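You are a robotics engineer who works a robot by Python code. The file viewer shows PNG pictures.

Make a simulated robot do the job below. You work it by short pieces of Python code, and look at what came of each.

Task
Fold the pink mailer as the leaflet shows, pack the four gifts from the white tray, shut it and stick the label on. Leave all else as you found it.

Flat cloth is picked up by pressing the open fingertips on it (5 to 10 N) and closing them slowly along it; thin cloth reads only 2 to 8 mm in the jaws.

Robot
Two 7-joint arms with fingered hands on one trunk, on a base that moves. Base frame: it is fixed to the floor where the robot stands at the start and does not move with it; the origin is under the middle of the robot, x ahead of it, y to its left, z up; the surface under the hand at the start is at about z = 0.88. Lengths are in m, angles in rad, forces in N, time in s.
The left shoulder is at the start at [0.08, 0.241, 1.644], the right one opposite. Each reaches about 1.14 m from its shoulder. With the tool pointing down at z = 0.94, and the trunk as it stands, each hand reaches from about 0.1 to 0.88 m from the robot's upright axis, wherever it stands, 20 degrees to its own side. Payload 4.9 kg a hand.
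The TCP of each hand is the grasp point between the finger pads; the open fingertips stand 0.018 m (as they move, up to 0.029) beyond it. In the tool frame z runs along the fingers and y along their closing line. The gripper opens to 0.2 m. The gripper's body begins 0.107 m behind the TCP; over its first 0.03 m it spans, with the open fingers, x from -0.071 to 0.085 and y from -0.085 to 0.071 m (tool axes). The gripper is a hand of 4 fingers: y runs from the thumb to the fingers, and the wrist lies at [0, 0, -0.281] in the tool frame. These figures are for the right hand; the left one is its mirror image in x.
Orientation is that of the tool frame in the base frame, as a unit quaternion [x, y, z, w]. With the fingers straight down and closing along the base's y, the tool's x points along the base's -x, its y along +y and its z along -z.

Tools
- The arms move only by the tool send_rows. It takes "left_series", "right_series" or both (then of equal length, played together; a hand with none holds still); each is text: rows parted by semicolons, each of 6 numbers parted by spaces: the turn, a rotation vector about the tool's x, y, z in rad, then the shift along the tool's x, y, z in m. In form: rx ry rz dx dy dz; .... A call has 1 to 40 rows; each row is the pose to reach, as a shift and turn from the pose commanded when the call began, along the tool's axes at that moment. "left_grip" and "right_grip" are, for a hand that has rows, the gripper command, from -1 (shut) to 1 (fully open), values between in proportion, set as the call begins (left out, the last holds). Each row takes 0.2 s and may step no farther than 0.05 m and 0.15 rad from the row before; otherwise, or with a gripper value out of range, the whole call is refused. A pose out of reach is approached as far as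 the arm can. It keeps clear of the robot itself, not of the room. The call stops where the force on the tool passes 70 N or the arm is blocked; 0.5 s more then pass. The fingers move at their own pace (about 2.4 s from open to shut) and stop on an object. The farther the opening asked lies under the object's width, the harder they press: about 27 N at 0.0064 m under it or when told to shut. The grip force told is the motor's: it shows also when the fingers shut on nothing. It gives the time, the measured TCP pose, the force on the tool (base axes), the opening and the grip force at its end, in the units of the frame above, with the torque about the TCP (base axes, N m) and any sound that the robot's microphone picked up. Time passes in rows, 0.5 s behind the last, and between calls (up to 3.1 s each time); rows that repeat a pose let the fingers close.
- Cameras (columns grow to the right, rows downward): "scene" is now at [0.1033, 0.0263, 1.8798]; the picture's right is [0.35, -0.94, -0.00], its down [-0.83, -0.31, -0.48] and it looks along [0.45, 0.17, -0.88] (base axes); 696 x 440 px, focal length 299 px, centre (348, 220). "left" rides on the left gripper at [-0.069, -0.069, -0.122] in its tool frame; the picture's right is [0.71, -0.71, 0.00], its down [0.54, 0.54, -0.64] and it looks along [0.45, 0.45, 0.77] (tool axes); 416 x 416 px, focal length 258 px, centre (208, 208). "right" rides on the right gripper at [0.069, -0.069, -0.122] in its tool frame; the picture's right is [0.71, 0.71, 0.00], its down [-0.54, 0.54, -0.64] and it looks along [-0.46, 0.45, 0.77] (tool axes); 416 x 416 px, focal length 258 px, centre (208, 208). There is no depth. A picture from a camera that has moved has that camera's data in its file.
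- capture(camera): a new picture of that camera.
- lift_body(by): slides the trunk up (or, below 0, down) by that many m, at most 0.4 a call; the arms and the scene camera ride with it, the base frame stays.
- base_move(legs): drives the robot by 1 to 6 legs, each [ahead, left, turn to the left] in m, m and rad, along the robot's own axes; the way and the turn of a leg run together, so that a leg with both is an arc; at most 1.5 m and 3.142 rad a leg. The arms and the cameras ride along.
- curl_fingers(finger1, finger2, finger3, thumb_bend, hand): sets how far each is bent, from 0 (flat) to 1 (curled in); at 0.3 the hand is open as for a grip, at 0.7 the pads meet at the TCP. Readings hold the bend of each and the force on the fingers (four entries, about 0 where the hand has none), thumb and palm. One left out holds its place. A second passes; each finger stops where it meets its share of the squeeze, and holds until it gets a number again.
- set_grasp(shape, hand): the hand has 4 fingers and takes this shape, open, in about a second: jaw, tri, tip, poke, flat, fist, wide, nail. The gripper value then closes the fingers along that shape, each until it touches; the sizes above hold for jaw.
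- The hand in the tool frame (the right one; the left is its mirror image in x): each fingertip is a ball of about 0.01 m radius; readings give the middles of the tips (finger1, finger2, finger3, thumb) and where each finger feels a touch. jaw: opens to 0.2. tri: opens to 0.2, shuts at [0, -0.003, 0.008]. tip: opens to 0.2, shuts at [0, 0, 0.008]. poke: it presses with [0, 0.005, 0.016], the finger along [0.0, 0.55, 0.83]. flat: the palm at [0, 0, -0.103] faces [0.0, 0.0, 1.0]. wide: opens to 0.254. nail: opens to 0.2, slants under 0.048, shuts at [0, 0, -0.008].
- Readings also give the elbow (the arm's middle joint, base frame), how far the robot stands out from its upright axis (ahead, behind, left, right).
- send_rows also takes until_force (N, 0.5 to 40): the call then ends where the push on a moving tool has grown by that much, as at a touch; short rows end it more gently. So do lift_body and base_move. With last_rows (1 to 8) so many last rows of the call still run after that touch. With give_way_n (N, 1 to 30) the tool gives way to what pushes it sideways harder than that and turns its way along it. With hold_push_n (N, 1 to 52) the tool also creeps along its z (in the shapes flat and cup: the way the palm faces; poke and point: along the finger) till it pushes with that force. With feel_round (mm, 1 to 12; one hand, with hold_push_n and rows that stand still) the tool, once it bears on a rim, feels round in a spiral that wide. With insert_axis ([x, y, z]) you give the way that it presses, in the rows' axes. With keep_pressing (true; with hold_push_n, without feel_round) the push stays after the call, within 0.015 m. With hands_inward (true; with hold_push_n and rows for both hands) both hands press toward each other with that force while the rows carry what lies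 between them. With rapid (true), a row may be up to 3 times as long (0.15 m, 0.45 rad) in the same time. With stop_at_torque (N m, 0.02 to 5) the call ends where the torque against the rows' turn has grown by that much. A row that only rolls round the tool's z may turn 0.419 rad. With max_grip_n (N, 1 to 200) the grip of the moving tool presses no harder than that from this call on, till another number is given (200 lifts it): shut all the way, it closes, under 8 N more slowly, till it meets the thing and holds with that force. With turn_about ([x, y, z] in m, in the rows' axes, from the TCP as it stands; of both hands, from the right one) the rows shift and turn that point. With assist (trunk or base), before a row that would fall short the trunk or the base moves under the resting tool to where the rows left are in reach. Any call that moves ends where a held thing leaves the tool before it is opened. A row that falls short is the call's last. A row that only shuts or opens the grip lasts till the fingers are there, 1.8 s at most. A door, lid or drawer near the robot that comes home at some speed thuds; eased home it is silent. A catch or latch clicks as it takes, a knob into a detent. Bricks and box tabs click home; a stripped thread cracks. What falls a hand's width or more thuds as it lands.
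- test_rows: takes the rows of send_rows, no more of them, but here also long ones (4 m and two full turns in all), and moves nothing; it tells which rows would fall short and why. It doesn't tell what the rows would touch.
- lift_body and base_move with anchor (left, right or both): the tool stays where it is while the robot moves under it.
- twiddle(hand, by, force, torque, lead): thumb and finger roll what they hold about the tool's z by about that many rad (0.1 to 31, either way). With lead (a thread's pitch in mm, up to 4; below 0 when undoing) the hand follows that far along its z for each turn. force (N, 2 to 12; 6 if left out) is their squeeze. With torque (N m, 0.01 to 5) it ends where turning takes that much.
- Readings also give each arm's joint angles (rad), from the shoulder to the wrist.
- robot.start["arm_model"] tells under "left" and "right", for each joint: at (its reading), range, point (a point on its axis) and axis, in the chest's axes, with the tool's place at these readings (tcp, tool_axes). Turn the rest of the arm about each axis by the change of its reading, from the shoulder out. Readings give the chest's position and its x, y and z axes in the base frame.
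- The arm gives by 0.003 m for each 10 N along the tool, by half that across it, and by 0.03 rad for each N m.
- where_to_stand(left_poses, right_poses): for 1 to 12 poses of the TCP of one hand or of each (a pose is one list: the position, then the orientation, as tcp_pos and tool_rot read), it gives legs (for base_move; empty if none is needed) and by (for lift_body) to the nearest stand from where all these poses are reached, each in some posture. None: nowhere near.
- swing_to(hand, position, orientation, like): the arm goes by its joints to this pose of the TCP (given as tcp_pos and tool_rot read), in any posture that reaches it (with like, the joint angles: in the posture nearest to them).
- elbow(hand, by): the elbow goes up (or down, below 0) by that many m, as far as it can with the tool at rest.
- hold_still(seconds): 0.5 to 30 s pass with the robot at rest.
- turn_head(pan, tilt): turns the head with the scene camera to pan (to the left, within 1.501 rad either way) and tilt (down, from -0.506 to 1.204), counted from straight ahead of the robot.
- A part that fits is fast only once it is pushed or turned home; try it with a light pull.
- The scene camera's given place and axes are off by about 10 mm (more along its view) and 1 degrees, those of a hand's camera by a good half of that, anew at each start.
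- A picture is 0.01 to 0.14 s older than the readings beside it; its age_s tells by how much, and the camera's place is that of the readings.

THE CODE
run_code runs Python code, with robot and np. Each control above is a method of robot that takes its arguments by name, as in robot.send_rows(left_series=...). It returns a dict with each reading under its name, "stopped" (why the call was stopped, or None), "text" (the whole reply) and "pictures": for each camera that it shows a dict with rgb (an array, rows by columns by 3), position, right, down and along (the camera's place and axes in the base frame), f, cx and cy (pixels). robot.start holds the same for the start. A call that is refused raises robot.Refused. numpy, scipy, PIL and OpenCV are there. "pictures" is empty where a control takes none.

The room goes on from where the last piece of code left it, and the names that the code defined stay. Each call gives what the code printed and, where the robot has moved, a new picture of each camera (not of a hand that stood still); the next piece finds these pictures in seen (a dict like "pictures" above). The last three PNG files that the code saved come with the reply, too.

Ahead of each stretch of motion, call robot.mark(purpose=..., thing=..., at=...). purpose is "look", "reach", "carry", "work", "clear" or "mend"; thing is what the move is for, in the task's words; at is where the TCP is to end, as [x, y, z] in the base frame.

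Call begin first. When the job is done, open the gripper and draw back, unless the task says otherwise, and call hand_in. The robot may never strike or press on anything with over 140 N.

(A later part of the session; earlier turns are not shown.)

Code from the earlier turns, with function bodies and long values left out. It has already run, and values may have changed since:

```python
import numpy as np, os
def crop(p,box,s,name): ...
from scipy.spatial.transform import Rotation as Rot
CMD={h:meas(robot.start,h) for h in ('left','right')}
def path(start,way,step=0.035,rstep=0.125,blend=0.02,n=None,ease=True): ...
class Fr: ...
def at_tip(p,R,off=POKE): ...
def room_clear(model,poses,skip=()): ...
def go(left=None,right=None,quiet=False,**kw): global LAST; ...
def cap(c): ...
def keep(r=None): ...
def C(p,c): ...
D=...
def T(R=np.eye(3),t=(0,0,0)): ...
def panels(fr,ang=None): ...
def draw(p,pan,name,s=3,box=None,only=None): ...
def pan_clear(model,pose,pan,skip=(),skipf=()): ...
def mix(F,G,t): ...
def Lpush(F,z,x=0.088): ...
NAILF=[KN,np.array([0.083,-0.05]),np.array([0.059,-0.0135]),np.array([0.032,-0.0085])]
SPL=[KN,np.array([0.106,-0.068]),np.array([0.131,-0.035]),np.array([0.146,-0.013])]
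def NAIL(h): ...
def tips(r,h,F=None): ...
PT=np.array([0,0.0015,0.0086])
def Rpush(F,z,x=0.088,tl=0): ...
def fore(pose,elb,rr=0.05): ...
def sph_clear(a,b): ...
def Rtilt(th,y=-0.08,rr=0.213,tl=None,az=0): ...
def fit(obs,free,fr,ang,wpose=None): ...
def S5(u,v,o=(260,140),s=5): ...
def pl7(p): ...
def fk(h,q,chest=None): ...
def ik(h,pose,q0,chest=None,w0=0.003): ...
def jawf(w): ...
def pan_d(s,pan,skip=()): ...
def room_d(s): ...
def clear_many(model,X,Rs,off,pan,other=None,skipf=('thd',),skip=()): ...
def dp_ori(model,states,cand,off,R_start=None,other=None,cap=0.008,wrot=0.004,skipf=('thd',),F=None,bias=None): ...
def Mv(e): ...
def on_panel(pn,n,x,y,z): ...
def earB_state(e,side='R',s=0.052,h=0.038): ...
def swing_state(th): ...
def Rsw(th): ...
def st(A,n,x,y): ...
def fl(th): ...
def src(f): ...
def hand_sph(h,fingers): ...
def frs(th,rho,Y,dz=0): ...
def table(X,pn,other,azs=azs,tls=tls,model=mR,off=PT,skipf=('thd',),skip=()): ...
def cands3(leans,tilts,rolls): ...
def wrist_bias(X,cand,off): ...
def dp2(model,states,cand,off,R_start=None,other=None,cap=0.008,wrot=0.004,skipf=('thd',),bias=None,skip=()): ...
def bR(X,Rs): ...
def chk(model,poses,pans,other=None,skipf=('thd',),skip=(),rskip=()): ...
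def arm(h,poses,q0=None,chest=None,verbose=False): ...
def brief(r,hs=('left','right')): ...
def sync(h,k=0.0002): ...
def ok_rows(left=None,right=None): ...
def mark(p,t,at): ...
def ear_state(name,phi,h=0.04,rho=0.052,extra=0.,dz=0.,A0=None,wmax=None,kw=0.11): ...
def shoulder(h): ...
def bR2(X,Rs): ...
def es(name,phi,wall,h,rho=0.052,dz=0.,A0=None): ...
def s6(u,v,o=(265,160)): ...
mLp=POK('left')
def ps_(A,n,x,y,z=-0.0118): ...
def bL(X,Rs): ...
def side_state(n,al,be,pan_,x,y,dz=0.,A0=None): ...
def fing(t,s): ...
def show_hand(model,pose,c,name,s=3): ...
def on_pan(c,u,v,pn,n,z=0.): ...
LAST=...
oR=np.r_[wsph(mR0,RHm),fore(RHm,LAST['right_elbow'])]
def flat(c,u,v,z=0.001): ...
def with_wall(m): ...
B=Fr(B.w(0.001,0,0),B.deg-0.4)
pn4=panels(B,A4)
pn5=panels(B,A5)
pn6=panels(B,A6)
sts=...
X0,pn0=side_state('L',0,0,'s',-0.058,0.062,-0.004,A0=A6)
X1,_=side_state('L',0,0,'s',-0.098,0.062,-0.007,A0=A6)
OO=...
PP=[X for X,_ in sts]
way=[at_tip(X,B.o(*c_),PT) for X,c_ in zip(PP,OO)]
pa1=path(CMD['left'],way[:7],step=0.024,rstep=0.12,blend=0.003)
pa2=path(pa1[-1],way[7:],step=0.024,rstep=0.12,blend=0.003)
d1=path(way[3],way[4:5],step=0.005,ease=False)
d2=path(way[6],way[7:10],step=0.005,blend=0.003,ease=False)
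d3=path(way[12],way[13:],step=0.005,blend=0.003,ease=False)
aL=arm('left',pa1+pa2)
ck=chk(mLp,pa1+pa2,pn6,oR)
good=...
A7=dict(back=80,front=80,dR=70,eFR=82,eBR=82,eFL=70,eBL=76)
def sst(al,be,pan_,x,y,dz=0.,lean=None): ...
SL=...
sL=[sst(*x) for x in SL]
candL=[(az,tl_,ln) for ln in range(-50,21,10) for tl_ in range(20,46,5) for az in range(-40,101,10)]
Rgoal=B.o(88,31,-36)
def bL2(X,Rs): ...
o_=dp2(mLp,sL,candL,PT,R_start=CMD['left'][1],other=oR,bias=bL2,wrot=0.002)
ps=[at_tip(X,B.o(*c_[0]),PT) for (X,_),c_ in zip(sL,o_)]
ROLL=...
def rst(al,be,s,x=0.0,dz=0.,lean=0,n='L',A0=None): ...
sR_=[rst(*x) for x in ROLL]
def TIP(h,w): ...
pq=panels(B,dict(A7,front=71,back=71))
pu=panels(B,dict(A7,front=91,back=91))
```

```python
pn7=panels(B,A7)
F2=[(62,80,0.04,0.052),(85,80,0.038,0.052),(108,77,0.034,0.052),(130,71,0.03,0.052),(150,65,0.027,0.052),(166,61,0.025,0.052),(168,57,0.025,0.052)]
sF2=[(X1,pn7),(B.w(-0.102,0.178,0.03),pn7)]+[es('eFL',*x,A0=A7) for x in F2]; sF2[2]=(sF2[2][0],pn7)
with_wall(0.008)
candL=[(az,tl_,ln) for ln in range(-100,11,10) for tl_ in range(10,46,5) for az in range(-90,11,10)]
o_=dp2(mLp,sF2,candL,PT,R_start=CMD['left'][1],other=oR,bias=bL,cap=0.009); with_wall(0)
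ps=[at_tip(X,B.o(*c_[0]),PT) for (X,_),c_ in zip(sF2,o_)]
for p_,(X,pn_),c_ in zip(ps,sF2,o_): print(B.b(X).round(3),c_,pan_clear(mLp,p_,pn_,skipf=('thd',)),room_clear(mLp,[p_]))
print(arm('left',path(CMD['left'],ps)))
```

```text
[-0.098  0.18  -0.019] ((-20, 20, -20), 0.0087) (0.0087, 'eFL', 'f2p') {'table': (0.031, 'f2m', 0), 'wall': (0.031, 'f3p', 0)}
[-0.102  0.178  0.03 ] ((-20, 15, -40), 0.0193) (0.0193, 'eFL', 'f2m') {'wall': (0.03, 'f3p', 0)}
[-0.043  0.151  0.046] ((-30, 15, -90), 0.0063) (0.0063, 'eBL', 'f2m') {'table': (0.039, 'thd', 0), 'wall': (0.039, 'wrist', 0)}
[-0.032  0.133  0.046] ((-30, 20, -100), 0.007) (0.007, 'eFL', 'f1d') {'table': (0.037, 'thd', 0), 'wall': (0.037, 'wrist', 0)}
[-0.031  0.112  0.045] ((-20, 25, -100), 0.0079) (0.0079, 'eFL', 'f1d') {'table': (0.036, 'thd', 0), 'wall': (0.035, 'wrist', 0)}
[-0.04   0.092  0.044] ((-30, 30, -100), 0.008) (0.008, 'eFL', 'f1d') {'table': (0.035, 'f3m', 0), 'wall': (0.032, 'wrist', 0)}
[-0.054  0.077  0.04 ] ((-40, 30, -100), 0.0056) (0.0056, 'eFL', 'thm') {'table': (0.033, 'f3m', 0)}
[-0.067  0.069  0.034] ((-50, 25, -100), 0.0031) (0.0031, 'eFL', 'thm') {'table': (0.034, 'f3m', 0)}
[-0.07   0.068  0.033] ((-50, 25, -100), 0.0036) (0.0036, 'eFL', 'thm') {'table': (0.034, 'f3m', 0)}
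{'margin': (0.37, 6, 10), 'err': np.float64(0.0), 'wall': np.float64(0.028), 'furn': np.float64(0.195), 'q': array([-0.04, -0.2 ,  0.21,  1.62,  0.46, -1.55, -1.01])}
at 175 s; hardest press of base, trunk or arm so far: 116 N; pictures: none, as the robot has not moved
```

```python
import time
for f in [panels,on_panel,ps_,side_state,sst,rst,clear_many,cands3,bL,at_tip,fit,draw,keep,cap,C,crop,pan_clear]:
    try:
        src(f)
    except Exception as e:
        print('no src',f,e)
print(D)
print(PT)
print([ (B.b(p[0]+p[1]@ (PT if not isinstance(PT,dict) else PT['left']))).round(3) for p in ps])
```

```text
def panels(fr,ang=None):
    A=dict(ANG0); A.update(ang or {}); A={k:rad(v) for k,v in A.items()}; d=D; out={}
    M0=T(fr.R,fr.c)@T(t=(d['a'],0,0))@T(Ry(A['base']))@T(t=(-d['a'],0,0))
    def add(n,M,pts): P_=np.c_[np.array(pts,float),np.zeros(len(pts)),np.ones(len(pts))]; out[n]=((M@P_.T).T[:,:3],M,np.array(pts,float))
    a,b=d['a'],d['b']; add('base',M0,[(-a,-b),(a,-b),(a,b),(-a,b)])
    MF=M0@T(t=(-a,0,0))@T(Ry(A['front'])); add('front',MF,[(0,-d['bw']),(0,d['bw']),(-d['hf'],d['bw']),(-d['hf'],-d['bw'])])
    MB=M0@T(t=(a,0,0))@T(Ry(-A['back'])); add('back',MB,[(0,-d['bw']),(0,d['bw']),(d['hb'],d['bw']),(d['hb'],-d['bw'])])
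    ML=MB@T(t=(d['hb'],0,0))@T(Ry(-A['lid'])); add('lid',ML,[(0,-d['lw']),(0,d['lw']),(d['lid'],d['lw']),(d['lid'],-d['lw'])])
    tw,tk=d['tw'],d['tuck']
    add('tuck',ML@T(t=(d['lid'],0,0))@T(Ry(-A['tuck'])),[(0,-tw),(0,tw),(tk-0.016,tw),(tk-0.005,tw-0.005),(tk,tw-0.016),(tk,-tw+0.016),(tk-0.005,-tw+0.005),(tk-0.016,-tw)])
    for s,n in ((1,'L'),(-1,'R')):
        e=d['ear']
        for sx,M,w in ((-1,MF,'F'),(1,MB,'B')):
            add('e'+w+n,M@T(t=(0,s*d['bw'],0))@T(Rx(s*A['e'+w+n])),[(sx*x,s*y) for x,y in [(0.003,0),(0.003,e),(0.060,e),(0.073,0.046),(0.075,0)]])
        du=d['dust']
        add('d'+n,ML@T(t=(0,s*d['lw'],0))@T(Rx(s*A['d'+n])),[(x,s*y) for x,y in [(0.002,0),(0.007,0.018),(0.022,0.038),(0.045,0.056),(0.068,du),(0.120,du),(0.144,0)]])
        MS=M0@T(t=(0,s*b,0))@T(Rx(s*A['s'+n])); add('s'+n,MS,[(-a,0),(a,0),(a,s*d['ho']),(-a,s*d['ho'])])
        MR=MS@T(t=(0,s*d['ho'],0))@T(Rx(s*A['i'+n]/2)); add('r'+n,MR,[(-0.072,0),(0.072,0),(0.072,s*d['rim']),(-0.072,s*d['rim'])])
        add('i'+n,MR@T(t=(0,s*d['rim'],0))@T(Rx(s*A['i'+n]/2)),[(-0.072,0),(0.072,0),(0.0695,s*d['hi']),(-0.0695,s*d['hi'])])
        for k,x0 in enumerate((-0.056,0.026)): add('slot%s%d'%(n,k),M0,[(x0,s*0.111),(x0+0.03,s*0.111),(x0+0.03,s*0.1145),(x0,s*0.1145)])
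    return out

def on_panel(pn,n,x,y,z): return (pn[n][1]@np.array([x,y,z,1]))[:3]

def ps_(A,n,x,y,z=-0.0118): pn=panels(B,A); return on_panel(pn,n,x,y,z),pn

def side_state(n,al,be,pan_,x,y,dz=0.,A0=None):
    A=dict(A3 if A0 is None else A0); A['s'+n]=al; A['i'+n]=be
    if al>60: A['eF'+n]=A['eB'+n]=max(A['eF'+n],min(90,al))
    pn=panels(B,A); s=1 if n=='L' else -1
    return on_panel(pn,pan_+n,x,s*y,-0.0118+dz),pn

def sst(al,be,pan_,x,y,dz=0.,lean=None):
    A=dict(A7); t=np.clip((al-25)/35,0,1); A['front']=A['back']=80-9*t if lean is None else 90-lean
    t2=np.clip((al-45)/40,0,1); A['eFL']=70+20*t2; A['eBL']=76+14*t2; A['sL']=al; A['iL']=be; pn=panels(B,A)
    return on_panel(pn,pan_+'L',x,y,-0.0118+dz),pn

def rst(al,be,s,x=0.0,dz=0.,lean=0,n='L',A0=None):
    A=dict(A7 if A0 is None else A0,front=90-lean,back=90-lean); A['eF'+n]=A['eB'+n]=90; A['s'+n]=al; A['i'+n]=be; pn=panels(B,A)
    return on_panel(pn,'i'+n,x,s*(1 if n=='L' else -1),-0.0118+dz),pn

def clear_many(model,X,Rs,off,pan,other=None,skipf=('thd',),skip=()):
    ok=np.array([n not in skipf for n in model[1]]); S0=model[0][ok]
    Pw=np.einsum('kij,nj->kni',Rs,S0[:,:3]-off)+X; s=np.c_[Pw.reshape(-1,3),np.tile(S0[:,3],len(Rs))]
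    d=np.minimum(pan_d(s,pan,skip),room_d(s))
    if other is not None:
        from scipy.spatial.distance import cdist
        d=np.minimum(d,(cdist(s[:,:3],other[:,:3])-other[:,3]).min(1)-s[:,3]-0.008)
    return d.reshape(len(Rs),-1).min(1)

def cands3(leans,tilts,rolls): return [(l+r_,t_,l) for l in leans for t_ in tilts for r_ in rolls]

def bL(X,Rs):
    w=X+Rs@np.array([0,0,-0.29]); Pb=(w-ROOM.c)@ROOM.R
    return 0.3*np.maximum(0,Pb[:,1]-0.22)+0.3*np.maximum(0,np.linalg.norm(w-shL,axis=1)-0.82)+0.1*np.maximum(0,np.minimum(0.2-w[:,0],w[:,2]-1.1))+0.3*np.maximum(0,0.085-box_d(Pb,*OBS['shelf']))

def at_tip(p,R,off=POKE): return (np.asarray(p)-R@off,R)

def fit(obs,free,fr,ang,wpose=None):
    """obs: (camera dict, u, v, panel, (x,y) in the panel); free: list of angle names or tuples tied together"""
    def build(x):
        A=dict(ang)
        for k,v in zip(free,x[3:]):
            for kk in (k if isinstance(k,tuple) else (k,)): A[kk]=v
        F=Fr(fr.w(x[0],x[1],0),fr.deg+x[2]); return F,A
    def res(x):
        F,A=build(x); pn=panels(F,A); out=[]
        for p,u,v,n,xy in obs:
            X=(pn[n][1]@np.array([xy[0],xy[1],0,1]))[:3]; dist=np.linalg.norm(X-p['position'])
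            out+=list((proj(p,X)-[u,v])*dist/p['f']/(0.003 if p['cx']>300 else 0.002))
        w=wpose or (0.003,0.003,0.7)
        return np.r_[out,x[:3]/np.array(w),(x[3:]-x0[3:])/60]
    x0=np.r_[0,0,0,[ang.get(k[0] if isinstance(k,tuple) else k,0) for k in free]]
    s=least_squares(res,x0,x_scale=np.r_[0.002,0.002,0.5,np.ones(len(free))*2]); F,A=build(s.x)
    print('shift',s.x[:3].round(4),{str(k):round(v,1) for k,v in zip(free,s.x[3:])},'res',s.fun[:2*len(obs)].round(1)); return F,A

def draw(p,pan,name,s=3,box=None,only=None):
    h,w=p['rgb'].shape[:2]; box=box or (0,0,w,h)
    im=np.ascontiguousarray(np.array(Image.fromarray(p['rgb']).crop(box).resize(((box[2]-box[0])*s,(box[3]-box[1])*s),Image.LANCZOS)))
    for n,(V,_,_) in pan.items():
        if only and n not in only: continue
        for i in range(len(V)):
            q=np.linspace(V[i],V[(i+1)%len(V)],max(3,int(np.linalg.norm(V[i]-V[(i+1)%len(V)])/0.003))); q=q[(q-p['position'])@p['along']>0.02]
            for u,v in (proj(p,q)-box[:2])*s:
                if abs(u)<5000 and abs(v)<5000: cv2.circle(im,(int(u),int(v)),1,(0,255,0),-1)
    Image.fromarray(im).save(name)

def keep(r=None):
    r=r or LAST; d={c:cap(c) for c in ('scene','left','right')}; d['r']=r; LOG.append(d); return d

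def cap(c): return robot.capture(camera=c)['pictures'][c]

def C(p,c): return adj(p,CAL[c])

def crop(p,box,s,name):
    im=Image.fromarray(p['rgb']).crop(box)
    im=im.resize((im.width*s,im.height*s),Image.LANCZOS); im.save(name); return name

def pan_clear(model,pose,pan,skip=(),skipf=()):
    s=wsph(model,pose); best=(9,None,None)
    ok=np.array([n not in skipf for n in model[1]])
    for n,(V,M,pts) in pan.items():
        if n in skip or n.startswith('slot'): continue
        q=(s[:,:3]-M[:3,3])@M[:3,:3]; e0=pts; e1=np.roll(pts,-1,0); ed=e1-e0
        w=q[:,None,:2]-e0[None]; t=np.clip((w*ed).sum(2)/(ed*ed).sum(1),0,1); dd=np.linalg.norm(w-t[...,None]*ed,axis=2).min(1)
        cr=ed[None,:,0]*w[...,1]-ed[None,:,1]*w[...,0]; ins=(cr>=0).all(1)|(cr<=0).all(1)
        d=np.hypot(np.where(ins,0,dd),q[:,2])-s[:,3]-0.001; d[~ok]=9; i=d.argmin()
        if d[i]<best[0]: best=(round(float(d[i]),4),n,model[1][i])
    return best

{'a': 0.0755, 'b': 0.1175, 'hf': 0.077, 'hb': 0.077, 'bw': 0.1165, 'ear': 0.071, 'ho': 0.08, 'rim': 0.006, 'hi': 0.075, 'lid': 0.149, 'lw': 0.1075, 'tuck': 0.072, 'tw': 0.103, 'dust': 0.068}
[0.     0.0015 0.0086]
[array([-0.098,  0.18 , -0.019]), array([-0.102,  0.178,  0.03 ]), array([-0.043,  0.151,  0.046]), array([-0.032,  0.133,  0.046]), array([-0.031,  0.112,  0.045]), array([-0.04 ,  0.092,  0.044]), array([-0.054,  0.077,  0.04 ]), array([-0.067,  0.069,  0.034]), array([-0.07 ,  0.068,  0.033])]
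at 175 s; hardest press of base, trunk or arm so far: 116 N; pictures: none, as the robot has not moved
```

```python
d=keep()
pn=panels(B,A7)
draw(C(d['scene'],'scene'),pn,'a.png',s=6,box=(265,160,445,325))
draw(C(d['left'],'left'),pn,'b.png',s=2)
draw(C(d['right'],'right'),pn,'c.png',s=2)
brief(LAST)
for X,p_ in sF2: print(B.b(X).round(3))
```

```text
t 175.2 stopped None
  left [0.4115, 0.3098, 0.871] F [0.4, -0.5, -0.4] ff [0.0, 0.0, 0.0, 0.0, 0.0, 0.1] w 0.0001 q [0.183, -0.525, 0.033, 1.583, 0.19, -0.326, -0.532] elb [-0.1049, 0.2044, 1.3175]
  right [0.5022, 0.1028, 0.9035] F [-2.5, -1.5, 34.8] ff [0.1, 19.9, 0.0, 0.0, 24.1, 0.0] w 0.0 q [-0.072, 0.059, -0.634, 1.361, 0.066, -1.122, -1.695] elb [0.1342, -0.2124, 1.2774]
[-0.098  0.18  -0.019]
[-0.102  0.178  0.03 ]
[-0.043  0.151  0.046]
[-0.032  0.133  0.046]
[-0.031  0.112  0.045]
[-0.04   0.092  0.044]
[-0.054  0.077  0.04 ]
[-0.067  0.069  0.034]
[-0.07   0.068  0.033]
at 175 s; hardest press of base, trunk or arm so far: 116 N; pictures: a.png, b.png, c.png
```

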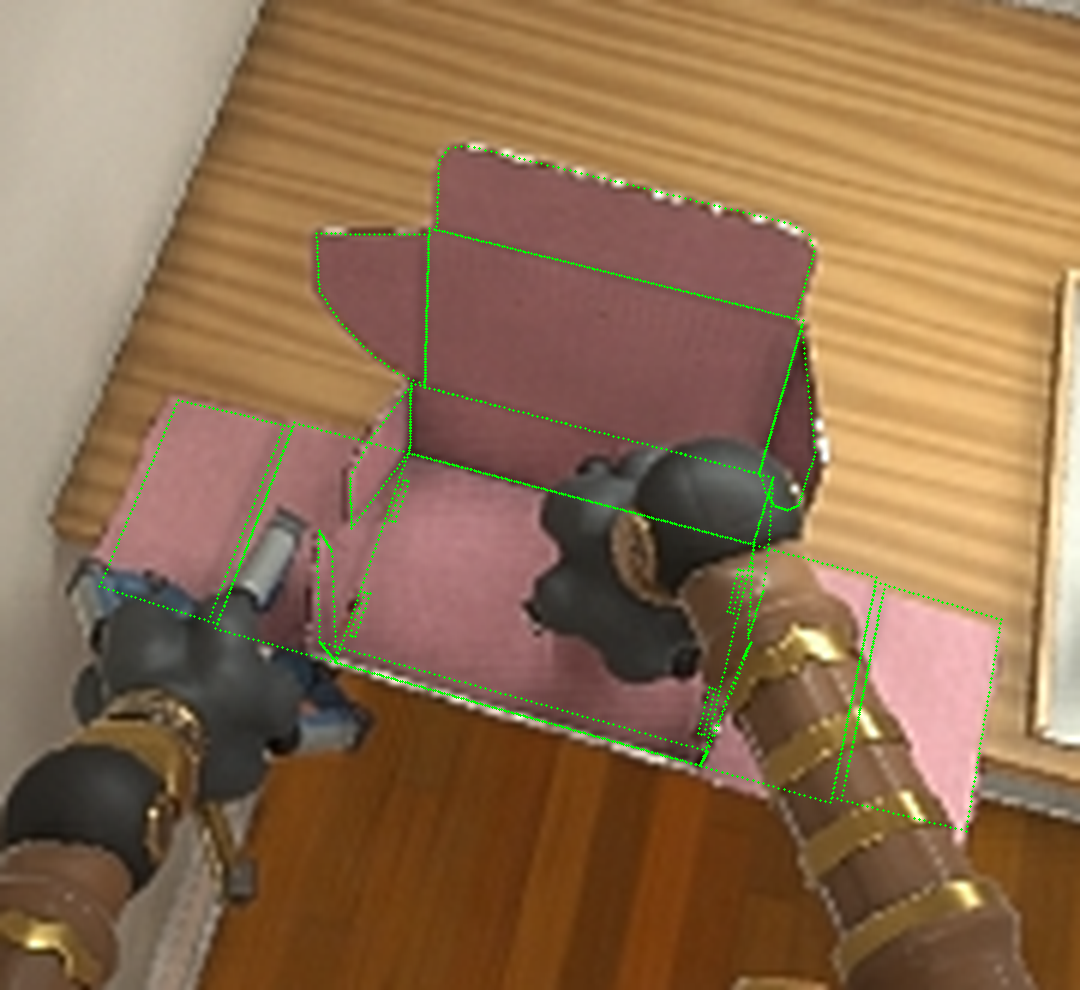

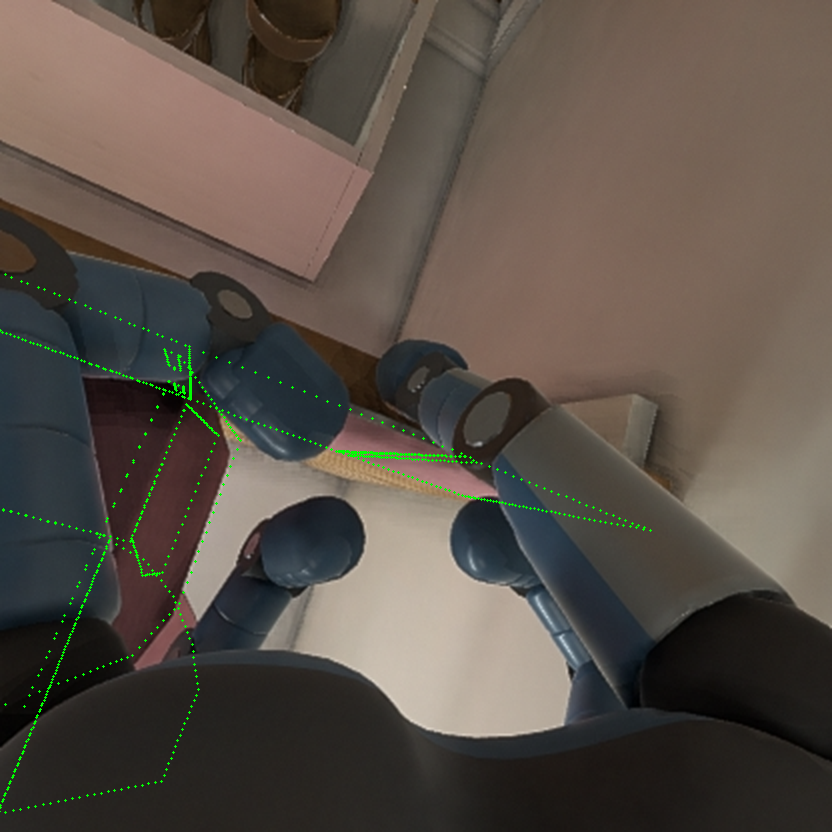

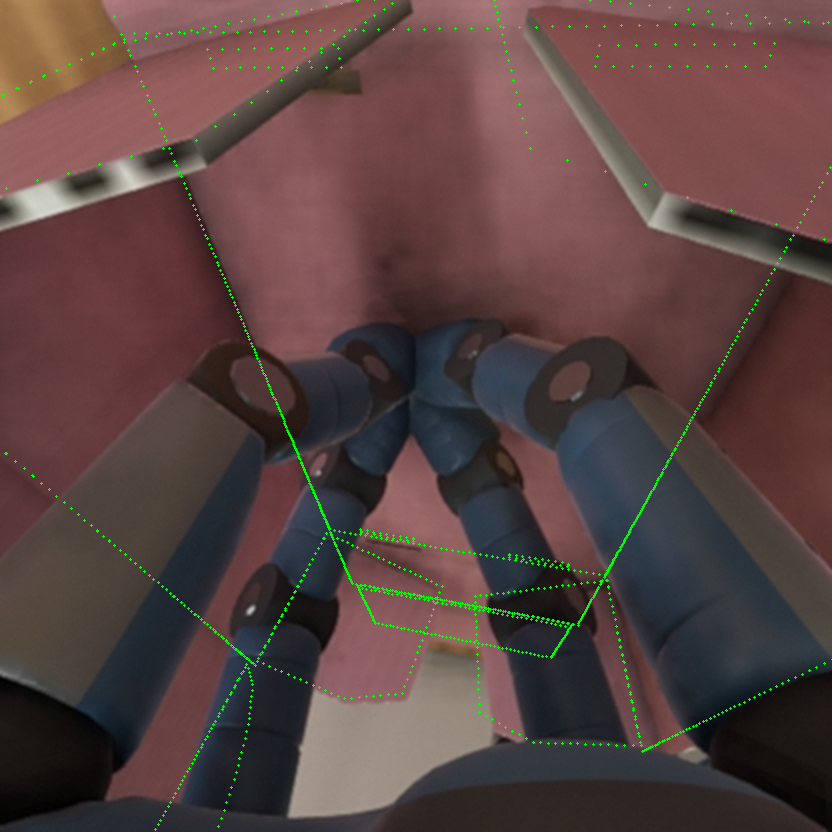

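```python
def seg_check(h,model,start,way,pans,other,step=0.03,rstep=0.12,blend=0.012,**k):
    out=[]
    prev=start
    for w_,pn in zip(way,pans):
        L_=path(prev,[w_],step=0.006,rstep=0.04,ease=False)
        out.append((chk(model,L_,pn,other,**k)))
        prev=w_
    return out
X0=CMD['left']
print(B.b(X0[0]+X0[1]@PT))
p0=at_tip(B.w(-0.098,0.18,-0.019),B.o(-14,42,4),PT)
way=[p0]+list(ps[1:])
pans=[panels(B,A7)]*3+[p_ for X,p_ in sF2[3:]]
for i,c in enumerate(seg_check('left',mLp,X0,way,pans,oR,skipf=())[:3]): print(i,c)
for i,c in enumerate(seg_check('left',mLp,X0,way,pans,oR)): print(i,c)
P1=path(X0,way,step=0.03,blend=0.012)
print(len(P1),arm('left',P1))
for X,pn in sF2:
    V=pn['eFL'][0]; print(B.b(V[2]).round(3),B.b(V[1]).round(3))
```

```text
[-0.058   0.1795 -0.0158]
0 {'pan': (0.0024, 'sL', 'thd', 0), 'room': {'table': (0.02, 'thd', 0), 'wall': (0.037, 'f3p', 6)}, 'other': 0.124}
1 {'pan': (0.0136, 'sL', 'thd', 4), 'room': {'wall': (0.03, 'f3p', 14)}, 'other': 0.131}
2 {'pan': (-0.0029, 'front', 'f1m', 7), 'room': {'wall': (0.033, 'f3p', 0), 'table': (0.039, 'thd', 11)}, 'other': 0.087}
0 {'pan': (0.0051, 'sL', 'thm', 0), 'room': {'table': (0.02, 'thd', 0), 'wall': (0.037, 'f3p', 6)}, 'other': 0.124}
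1 {'pan': (0.0173, 'eFL', 'f2p', 0), 'room': {'wall': (0.03, 'f3p', 14)}, 'other': 0.131}
2 {'pan': (-0.0029, 'front', 'f1m', 7), 'room': {'wall': (0.033, 'f3p', 0), 'table': (0.039, 'thd', 11)}, 'other': 0.087}
3 {'pan': (0.0052, 'eBL', 'f2m', 0), 'room': {'table': (0.037, 'thd', 2), 'wall': (0.037, 'wrist', 3)}, 'other': 0.071}
4 {'pan': (0.0064, 'eFL', 'f1d', 0), 'room': {'table': (0.036, 'thd', 2), 'wall': (0.035, 'wrist', 4)}, 'other': 0.046}
5 {'pan': (0.008, 'eFL', 'f1d', 4), 'room': {'table': (0.035, 'f3m', 4), 'wall': (0.032, 'wrist', 4)}, 'other': 0.047}
6 {'pan': (0.0056, 'eFL', 'thm', 4), 'room': {'table': (0.033, 'f3m', 4), 'wall': (0.035, 'wrist', 0)}, 'other': 0.049}
7 {'pan': (0.0031, 'eFL', 'thm', 4), 'room': {'table': (0.033, 'f3m', 0)}, 'other': 0.028}
8 {'pan': (0.0036, 'eFL', 'thm', 0), 'room': {'table': (0.034, 'f3m', 0)}, 'other': 0.027}
16 {'margin': (0.37, 6, 11), 'err': np.float64(0.0), 'wall': np.float64(0.028), 'furn': np.float64(0.195), 'q': array([-0.06, -0.2 ,  0.23,  1.62,  0.46, -1.55, -1.  ])}
[-0.02   0.141  0.071] [-0.01   0.141  0.015]
[-0.02   0.141  0.071] [-0.01   0.141  0.015]
[-0.02   0.141  0.071] [-0.01   0.141  0.015]
[-0.016  0.123  0.071] [-0.006  0.123  0.015]
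[-0.023  0.095  0.074] [-0.01   0.095  0.018]
[-0.044  0.071  0.074] [-0.025  0.071  0.021]
[-0.069  0.055  0.069] [-0.045  0.055  0.018]
[-0.09   0.048  0.061] [-0.062  0.048  0.011]
[-0.096  0.047  0.058] [-0.065  0.047  0.011]
at 175 s; hardest press of base, trunk or arm so far: 116 N; pictures: none, as the robot has not moved
```

```python
pn7=panels(B,A7)
best=[]
for x in (-0.095,-0.08,-0.065):
  for y in (0.165,0.18,0.195):
    for z in (0.04,0.055,0.07):
      for o in [(-20,25,-20),(-20,20,-30),(-20,15,-40),(-17,30,-10),(-20,20,-20)]:
        v=at_tip(B.w(x,y,z),B.o(*o),PT)
        v0=at_tip(B.w(-0.100,0.179,0.005),B.o(-15,38,0),PT)
        L_=path(p0,[v0,v,ps[2]],step=0.012,rstep=0.08,blend=0.012,ease=False)
        c=chk(mLp,L_[:-1],pn7,None,skipf=())
        best.append((min(c['pan'][0],0.009),min(w[0] for w in c['room'].values()),x,y,z,o,c['pan']))
best.sort(key=lambda t:(-t[0],-t[1]))
for b_ in best[:8]: print(b_)
```

```text
(0.009, 0.03, -0.065, 0.18, 0.07, (-20, 15, -40), (0.0096, 'eFL', 'f1m', 10))
(0.0089, 0.035, -0.08, 0.165, 0.07, (-20, 15, -40), (0.0089, 'front', 'f1m', 10))
(0.0087, 0.03, -0.08, 0.18, 0.07, (-20, 15, -40), (0.0087, 'front', 'f1m', 11))
(0.0084, 0.03, -0.065, 0.18, 0.07, (-20, 20, -30), (0.0084, 'eFL', 'f1m', 11))
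(0.0083, 0.017, -0.065, 0.195, 0.07, (-20, 15, -40), (0.0083, 'eFL', 'f1m', 11))
(0.008, 0.016, -0.08, 0.195, 0.07, (-20, 15, -40), (0.008, 'eFL', 'f1m', 12))
(0.0079, 0.036, -0.08, 0.165, 0.07, (-20, 20, -30), (0.0079, 'front', 'f1m', 11))
(0.0079, 0.029, -0.08, 0.18, 0.07, (-20, 20, -30), (0.0079, 'front', 'f1m', 11))
at 175 s; hardest press of base, trunk or arm so far: 116 N; pictures: none, as the robot has not moved
```

```python
v0=at_tip(B.w(-0.100,0.179,0.005),B.o(-15,38,0),PT)
v=at_tip(B.w(-0.078,0.168,0.068),B.o(-20,15,-40),PT)
P1=path(X0,[p0,v0,v]+list(ps[2:]),step=0.028,blend=0.012)
a_=arm('left',P1); print(len(P1),a_)
if a_['margin'][0]>0.3 and a_['err']<1e-3 and a_['wall']>0.015 and ok_rows(left=P1):
    mark('work','front left ear of the pink mailer',P1[-1][0])
    r=go(left=P1,quiet=True); brief(r)
    d=keep()
    pn=sF2[-1][1]
    draw(C(d['scene'],'scene'),pn,'a.png',s=6,box=(265,160,445,325))
    draw(C(d['left'],'left'),pn,'b.png',s=2)
    draw(C(d['right'],'right'),pn,'c.png',s=2)
```

```text
16 {'margin': (0.37, 6, 11), 'err': np.float64(0.0), 'wall': np.float64(0.028), 'furn': np.float64(0.195), 'q': array([-0.05, -0.2 ,  0.21,  1.62,  0.46, -1.55, -1.  ])}
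t 178.9 stopped None
  left [0.414, 0.2027, 0.9217] F [0.1, 0.6, -0.5] ff [0.0, 0.0, 0.1, 0.0, 0.7, 0.0] w 0.0001 q [-0.089, -0.208, 0.243, 1.625, 0.469, -1.539, -0.998] elb [0.0271, 0.2559, 1.2781]
  right [0.5023, 0.1028, 0.9035] F [-3.4, -2.6, 36.2] ff [0.0, 20.6, 0.1, 0.0, 24.2, 0.0] w 0.0 q [-0.072, 0.059, -0.634, 1.363, 0.068, -1.122, -1.695] elb [0.1342, -0.2124, 1.2774]
at 179 s; hardest press of base, trunk or arm so far: 116 N; pictures: scene, left, a.png, b.png, c.png
```

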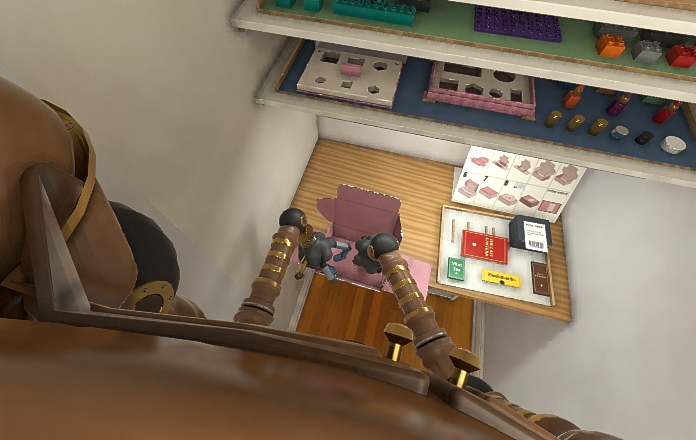

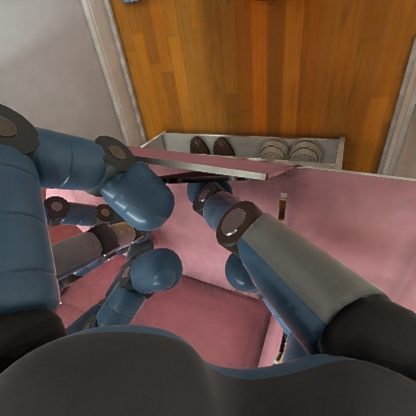

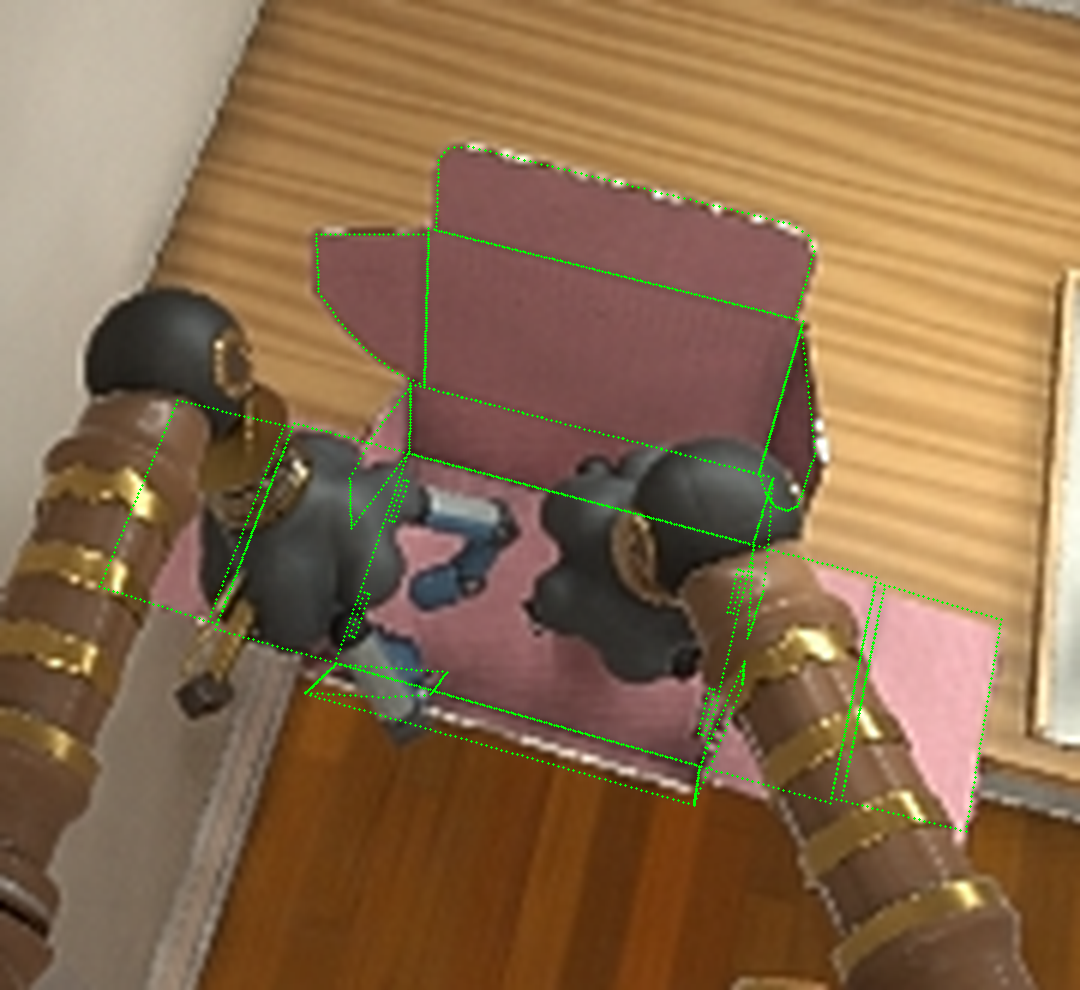

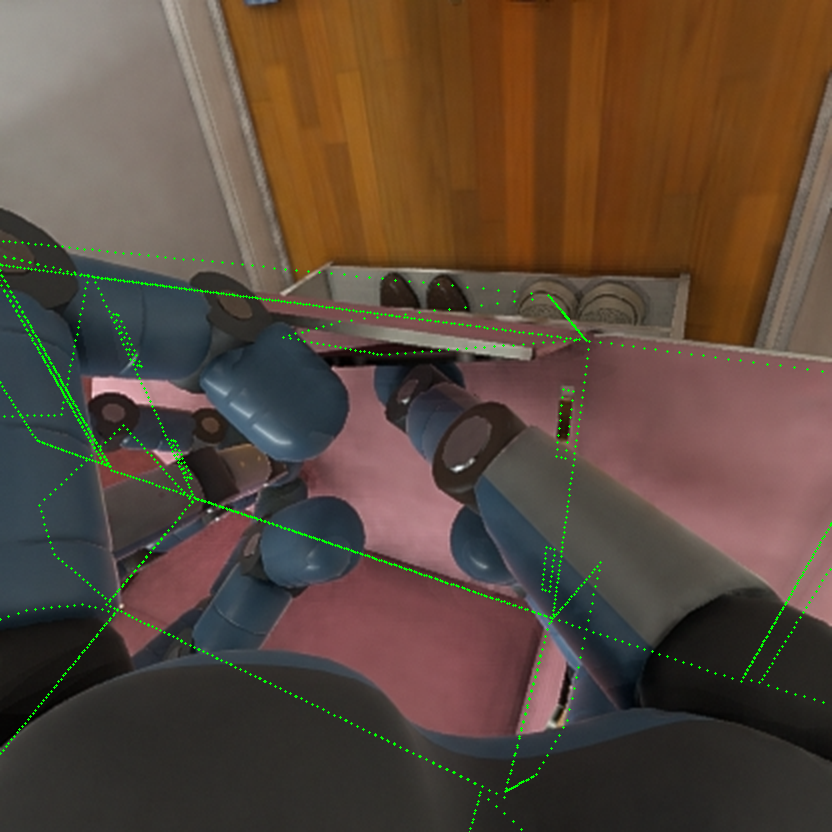

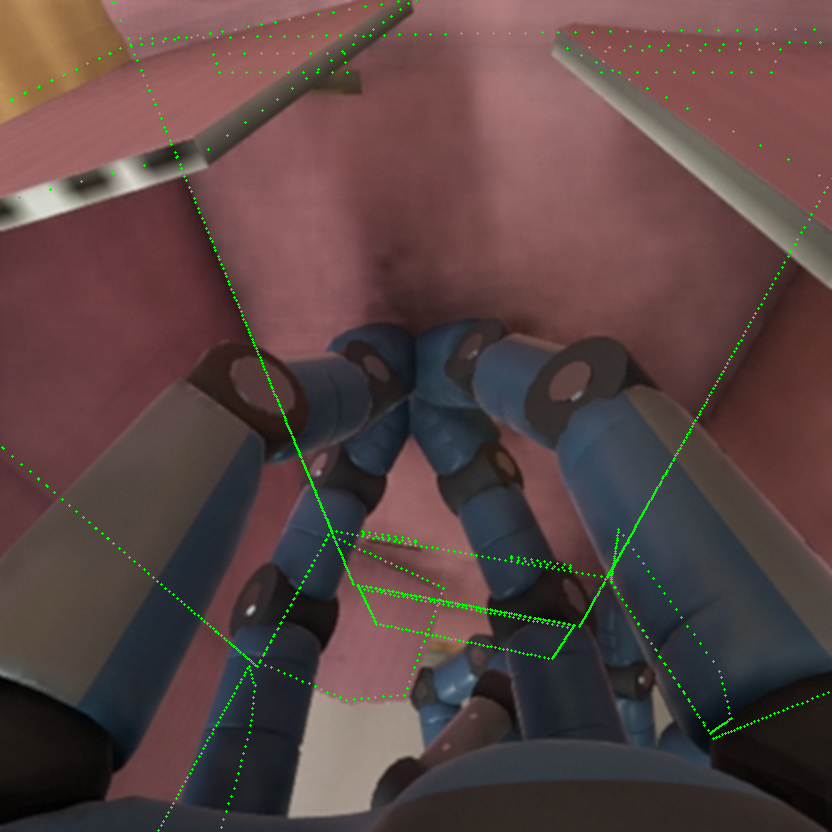

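```python
A8=dict(A7,front=68,eFL=95)
sB2=[es('eBL',76,80,0.04,dz=-0.009,A0=A8),es('eBL',90,80,0.04,A0=A8),es('eBL',112,78,0.04,A0=A8),es('eBL',132,74,0.038,A0=A8),es('eBL',152,70,0.036,A0=A8),es('eBL',166,67,0.034,A0=A8),es('eBL',170,66,0.034,A0=A8)]
for X,pn in sB2: print(B.b(X).round(3))
import itertools
def roll_of(c): return c
cand=[(az,t,l) for l in range(-130,11,10) for t in (10,15,20,25,30,35,40) for az in range(-130,41,10) if -80<=az-l<=80]
print(len(cand))
t0=time.time()
res=dp2(with_wall(mLp) if False else mLp,sB2,cand,PT,R_start=B.o(-30,15,-90),other=oR,cap=0.009,bias=bL)
print(res,time.time()-t0)
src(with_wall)
```

```text
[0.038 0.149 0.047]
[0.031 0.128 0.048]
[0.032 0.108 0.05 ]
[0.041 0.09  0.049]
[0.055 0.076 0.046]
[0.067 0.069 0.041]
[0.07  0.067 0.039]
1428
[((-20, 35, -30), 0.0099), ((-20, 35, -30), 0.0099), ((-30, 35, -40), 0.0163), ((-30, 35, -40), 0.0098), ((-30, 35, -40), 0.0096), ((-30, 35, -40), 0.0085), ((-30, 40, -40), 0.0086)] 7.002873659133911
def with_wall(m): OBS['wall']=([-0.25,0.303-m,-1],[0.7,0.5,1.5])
at 179 s; hardest press of base, trunk or arm so far: 116 N; pictures: none, as the robot has not moved
```

```python
psB=[at_tip(X,B.o(*c),PT) for (X,pn),(c,_) in zip(sB2,res)]
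X0=CMD['left']
# retreat: follow the ear back, ending 10 mm off where it may rest
def ear_back(phi,wall,dz,h=0.04): return es('eFL',phi,wall,h,dz=dz,A0=A8)[0]
rw=[at_tip(ear_back(150,68,0,0.036),B.o(-40,30,-100),PT),at_tip(ear_back(128,68,0,0.038),B.o(-30,30,-100),PT),at_tip(ear_back(105,68,0),B.o(-25,25,-95),PT),at_tip(ear_back(85,68,-0.004),B.o(-25,25,-75),PT)]
for w_ in rw: print(B.b(w_[0]+w_[1]@PT).round(3))
pans=[panels(B,dict(A8,eFL=p_)) for p_ in (150,128,105,90)]
for i,c in enumerate(seg_check('left',mLp,X0,rw,pans,oR)): print(i,c)
pnl=panels(B,dict(A8,eFL=88))
best=[]
for x in (-0.02,0.0,0.02):
  for y in (0.15,0.16,0.17):
    for z in (0.046,0.056,0.066):
      for o in [(-20,35,-30),(-25,30,-50),(-20,25,-40),(-20,35,-50)]:
        v=at_tip(B.w(x,y,z),B.o(*o),PT)
        L_=path(rw[-1],[v,psB[0]],step=0.008,rstep=0.08,blend=0.012,ease=False)
        c=chk(mLp,L_[1:-1],pnl,None,skipf=())
        best.append((min(c['pan'][0],0.009),min(w[0] for w in c['room'].values()),x,y,z,o,c['pan']))
best.sort(key=lambda t:(-t[0],-t[1]))
for b_ in best[:6]: print(b_)
```

```text
[-0.055  0.077  0.047]
[-0.045  0.094  0.053]
[-0.041  0.114  0.057]
[-0.044  0.137  0.056]
0 {'pan': (-0.0106, 'eFL', 'thm', 0), 'room': {'table': (0.035, 'f3m', 0)}, 'other': 0.03}
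1 {'pan': (-0.0049, 'eFL', 'thm', 0), 'room': {'wall': (0.03, 'wrist', 4)}, 'other': 0.052}
2 {'pan': (-0.0018, 'eFL', 'thm', 0), 'room': {'wall': (0.03, 'wrist', 2)}, 'other': 0.053}
3 {'pan': (0.0059, 'eFL', 'thm', 0), 'room': {'wall': (0.009, 'wrist', 3)}, 'other': 0.064}
(0.009, 0.013, 0.02, 0.16, 0.066, (-20, 25, -40), (0.0105, 'eFL', 'f1d', 0))
(0.009, 0.01, 0.02, 0.17, 0.066, (-20, 25, -40), (0.0101, 'eFL', 'f1d', 0))
(0.009, -0.004, 0.02, 0.16, 0.066, (-25, 30, -50), (0.0106, 'eFL', 'f1d', 0))
(0.009, -0.013, 0.02, 0.17, 0.066, (-25, 30, -50), (0.0103, 'eFL', 'f1m', 1))
(0.009, -0.02, 0.02, 0.16, 0.066, (-20, 35, -50), (0.0107, 'eBL', 'thd', 9))
(0.009, -0.029, 0.02, 0.17, 0.066, (-20, 35, -50), (0.0108, 'eFL', 'f1d', 0))
at 179 s; hardest press of base, trunk or arm so far: 116 N; pictures: none, as the robot has not moved
```

```python
rw=[at_tip(ear_back(150,68,0,0.034),B.o(-40,30,-100),PT),at_tip(ear_back(128,68,0,0.036),B.o(-28,27,-100),PT),at_tip(ear_back(105,68,0,0.038),B.o(-28,20,-100),PT),at_tip(ear_back(85,68,-0.004,0.038),B.o(-28,15,-80),PT)]
pans=[panels(B,dict(A8,eFL=p_)) for p_ in (170,150,128,105)]
pnE=[panels(B,dict(A8,eFL=p_)) for p_ in (150,128,105,88)]
for w_,pn in zip(rw,pnE): print(chk(mLp,[w_],pn,oR))
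best=[]
for x in (-0.01,0.005,0.02):
  for y in (0.15,0.16):
    for z in (0.056,0.066,0.076):
      for o in [(-20,30,-30),(-20,20,-40),(-20,25,-30),(-20,20,-30)]:
        v=at_tip(B.w(x,y,z),B.o(*o),PT)
        L_=path(rw[-1],[v,psB[0]],step=0.008,rstep=0.08,blend=0.012,ease=False)
        c=chk(mLp,L_[1:-1],pnl,None,skipf=())
        best.append((min(c['pan'][0],0.009),min(w[0] for w in c['room'].values()),x,y,z,o,c['pan']))
best.sort(key=lambda t:(-t[0],-t[1]))
for b_ in best[:4]: print(b_)
v=at_tip(B.w(*best[0][2:5]),B.o(*best[0][5]),PT)
P2=path(X0,rw+[v]+psB,step=0.028,blend=0.012); print(len(P2),arm('left',P2))
for w_,(X,pn) in zip(psB,sB2): print(chk(mLp,[w_],pn,oR))
```

```text
{'pan': (0.0048, 'eFL', 'thm', 0), 'room': {'table': (0.038, 'f3m', 0)}, 'other': 0.048}
{'pan': (0.0086, 'eFL', 'thm', 0), 'room': {}, 'other': 0.045}
{'pan': (0.0116, 'eFL', 'thm', 0), 'room': {}, 'other': 0.053}
{'pan': (0.0071, 'eFL', 'f1d', 0), 'room': {}, 'other': 0.071}
Traceback (most recent call last):
  File "code152", line 13, in <module>
    best.append((min(c['pan'][0],0.009),min(w[0] for w in c['room'].values()),x,y,z,o,c['pan']))
                                        ~~~^^^^^^^^^^^^^^^^^^^^^^^^^^^^^^^^^^
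ValueError: min() iterable argument is empty
at 179 s; hardest press of base, trunk or arm so far: 116 N; pictures: none, as the robot has not moved
```

```python
def rmin(c): return min([w[0] for w in c['room'].values()]+[0.04])
best=[]
for x in (-0.01,0.005,0.02):
  for y in (0.15,0.16):
    for z in (0.056,0.066,0.076):
      for o in [(-20,30,-30),(-20,20,-40),(-20,25,-30),(-20,20,-30)]:
        v=at_tip(B.w(x,y,z),B.o(*o),PT)
        L_=path(rw[-1],[v,psB[0]],step=0.008,rstep=0.08,blend=0.012,ease=False)
        c=chk(mLp,L_[1:-1],pnl,None,skipf=())
        best.append((min(c['pan'][0],0.009),rmin(c),x,y,z,o,c['pan']))
best.sort(key=lambda t:(-t[0],-t[1]))
for b_ in best[:4]: print(b_)
v=at_tip(B.w(*best[0][2:5]),B.o(*best[0][5]),PT)
P2=path(X0,rw+[v]+psB,step=0.028,blend=0.012); print(len(P2),arm('left',P2))
for w_,(X,pn) in zip(psB,sB2): print(chk(mLp,[w_],pn,oR))
```

```text
(0.009, 0.036, 0.02, 0.16, 0.076, (-20, 20, -30), (0.0096, 'eFL', 'f1d', 0))
(0.009, 0.035, 0.005, 0.16, 0.076, (-20, 20, -30), (0.0094, 'eBL', 'thd', 10))
(0.009, 0.033, 0.005, 0.16, 0.076, (-20, 25, -30), (0.0094, 'eBL', 'thd', 10))
(0.009, 0.033, 0.02, 0.16, 0.076, (-20, 25, -30), (0.0093, 'eFL', 'f1d', 0))
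15 {'margin': (0.38, 6, 3), 'err': np.float64(0.0), 'wall': np.float64(0.029), 'furn': np.float64(0.198), 'q': array([-0.06, -0.23,  0.21,  1.55,  0.67, -0.9 , -0.9 ])}
{'pan': (0.0099, 'eBL', 'f1d', 0), 'room': {'table': (0.037, 'thd', 0), 'wall': (0.031, 'wrist', 0)}, 'other': 0.072}
{'pan': (0.0099, 'eBL', 'thm', 0), 'room': {'table': (0.039, 'thd', 0)}, 'other': 0.053}
{'pan': (0.0163, 'eBL', 'f2d', 0), 'room': {}, 'other': 0.046}
{'pan': (0.0098, 'eFL', 'thp', 0), 'room': {'table': (0.04, 'thd', 0)}, 'other': 0.029}
{'pan': (0.0109, 'eFL', 'thp', 0), 'room': {'table': (0.036, 'thd', 0)}, 'other': 0.018}
{'pan': (0.0097, 'lid', 'f2m', 0), 'room': {'table': (0.031, 'thd', 0)}, 'other': 0.016}
{'pan': (0.0095, 'eBL', 'f3m', 0), 'room': {'table': (0.029, 'thd', 0)}, 'other': 0.017}
at 179 s; hardest press of base, trunk or arm so far: 116 N; pictures: none, as the robot has not moved
```

```python
P2=[X0]*11+path(X0,rw+[v]+psB,step=0.026,blend=0.012)
a_=arm('left',P2); print(len(P2),a_)
if a_['margin'][0]>0.3 and a_['err']<1e-3 and a_['wall']>0.015 and ok_rows(left=P2):
    mark('work','left ears of the pink mailer',P2[-1][0])
    r=go(left=P2,quiet=True); brief(r)
    d=keep()
    pn=sB2[-1][1]
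    draw(C(d['scene'],'scene'),pn,'a.png',s=6,box=(265,160,445,325))
    draw(C(d['left'],'left'),pn,'b.png',s=2)
    draw(C(d['right'],'right'),pn,'c.png',s=2)
```

```text
27 {'margin': (0.37, 6, 14), 'err': np.float64(0.0), 'wall': np.float64(0.034), 'furn': np.float64(0.196), 'q': array([-0.06, -0.23,  0.21,  1.55,  0.67, -0.9 , -0.9 ])}
t 184.8 stopped None
  left [0.5487, 0.2116, 0.9267] F [0.0, -0.4, 0.5] ff [0.0, 0.1, 0.0, 0.0, 0.5, 0.0] w 0.0001 q [-0.065, -0.236, 0.215, 1.557, 0.677, -0.887, -0.902] elb [0.0155, 0.2549, 1.2801]
  right [0.5023, 0.1029, 0.9035] F [-2.2, -1.6, 35.8] ff [0.0, 20.2, 0.0, 0.0, 24.3, 0.0] w 0.0 q [-0.072, 0.059, -0.634, 1.361, 0.068, -1.122, -1.695] elb [0.1342, -0.2124, 1.2774]
at 185 s; hardest press of base, trunk or arm so far: 116 N; pictures: scene, left, a.png, b.png, c.png
```

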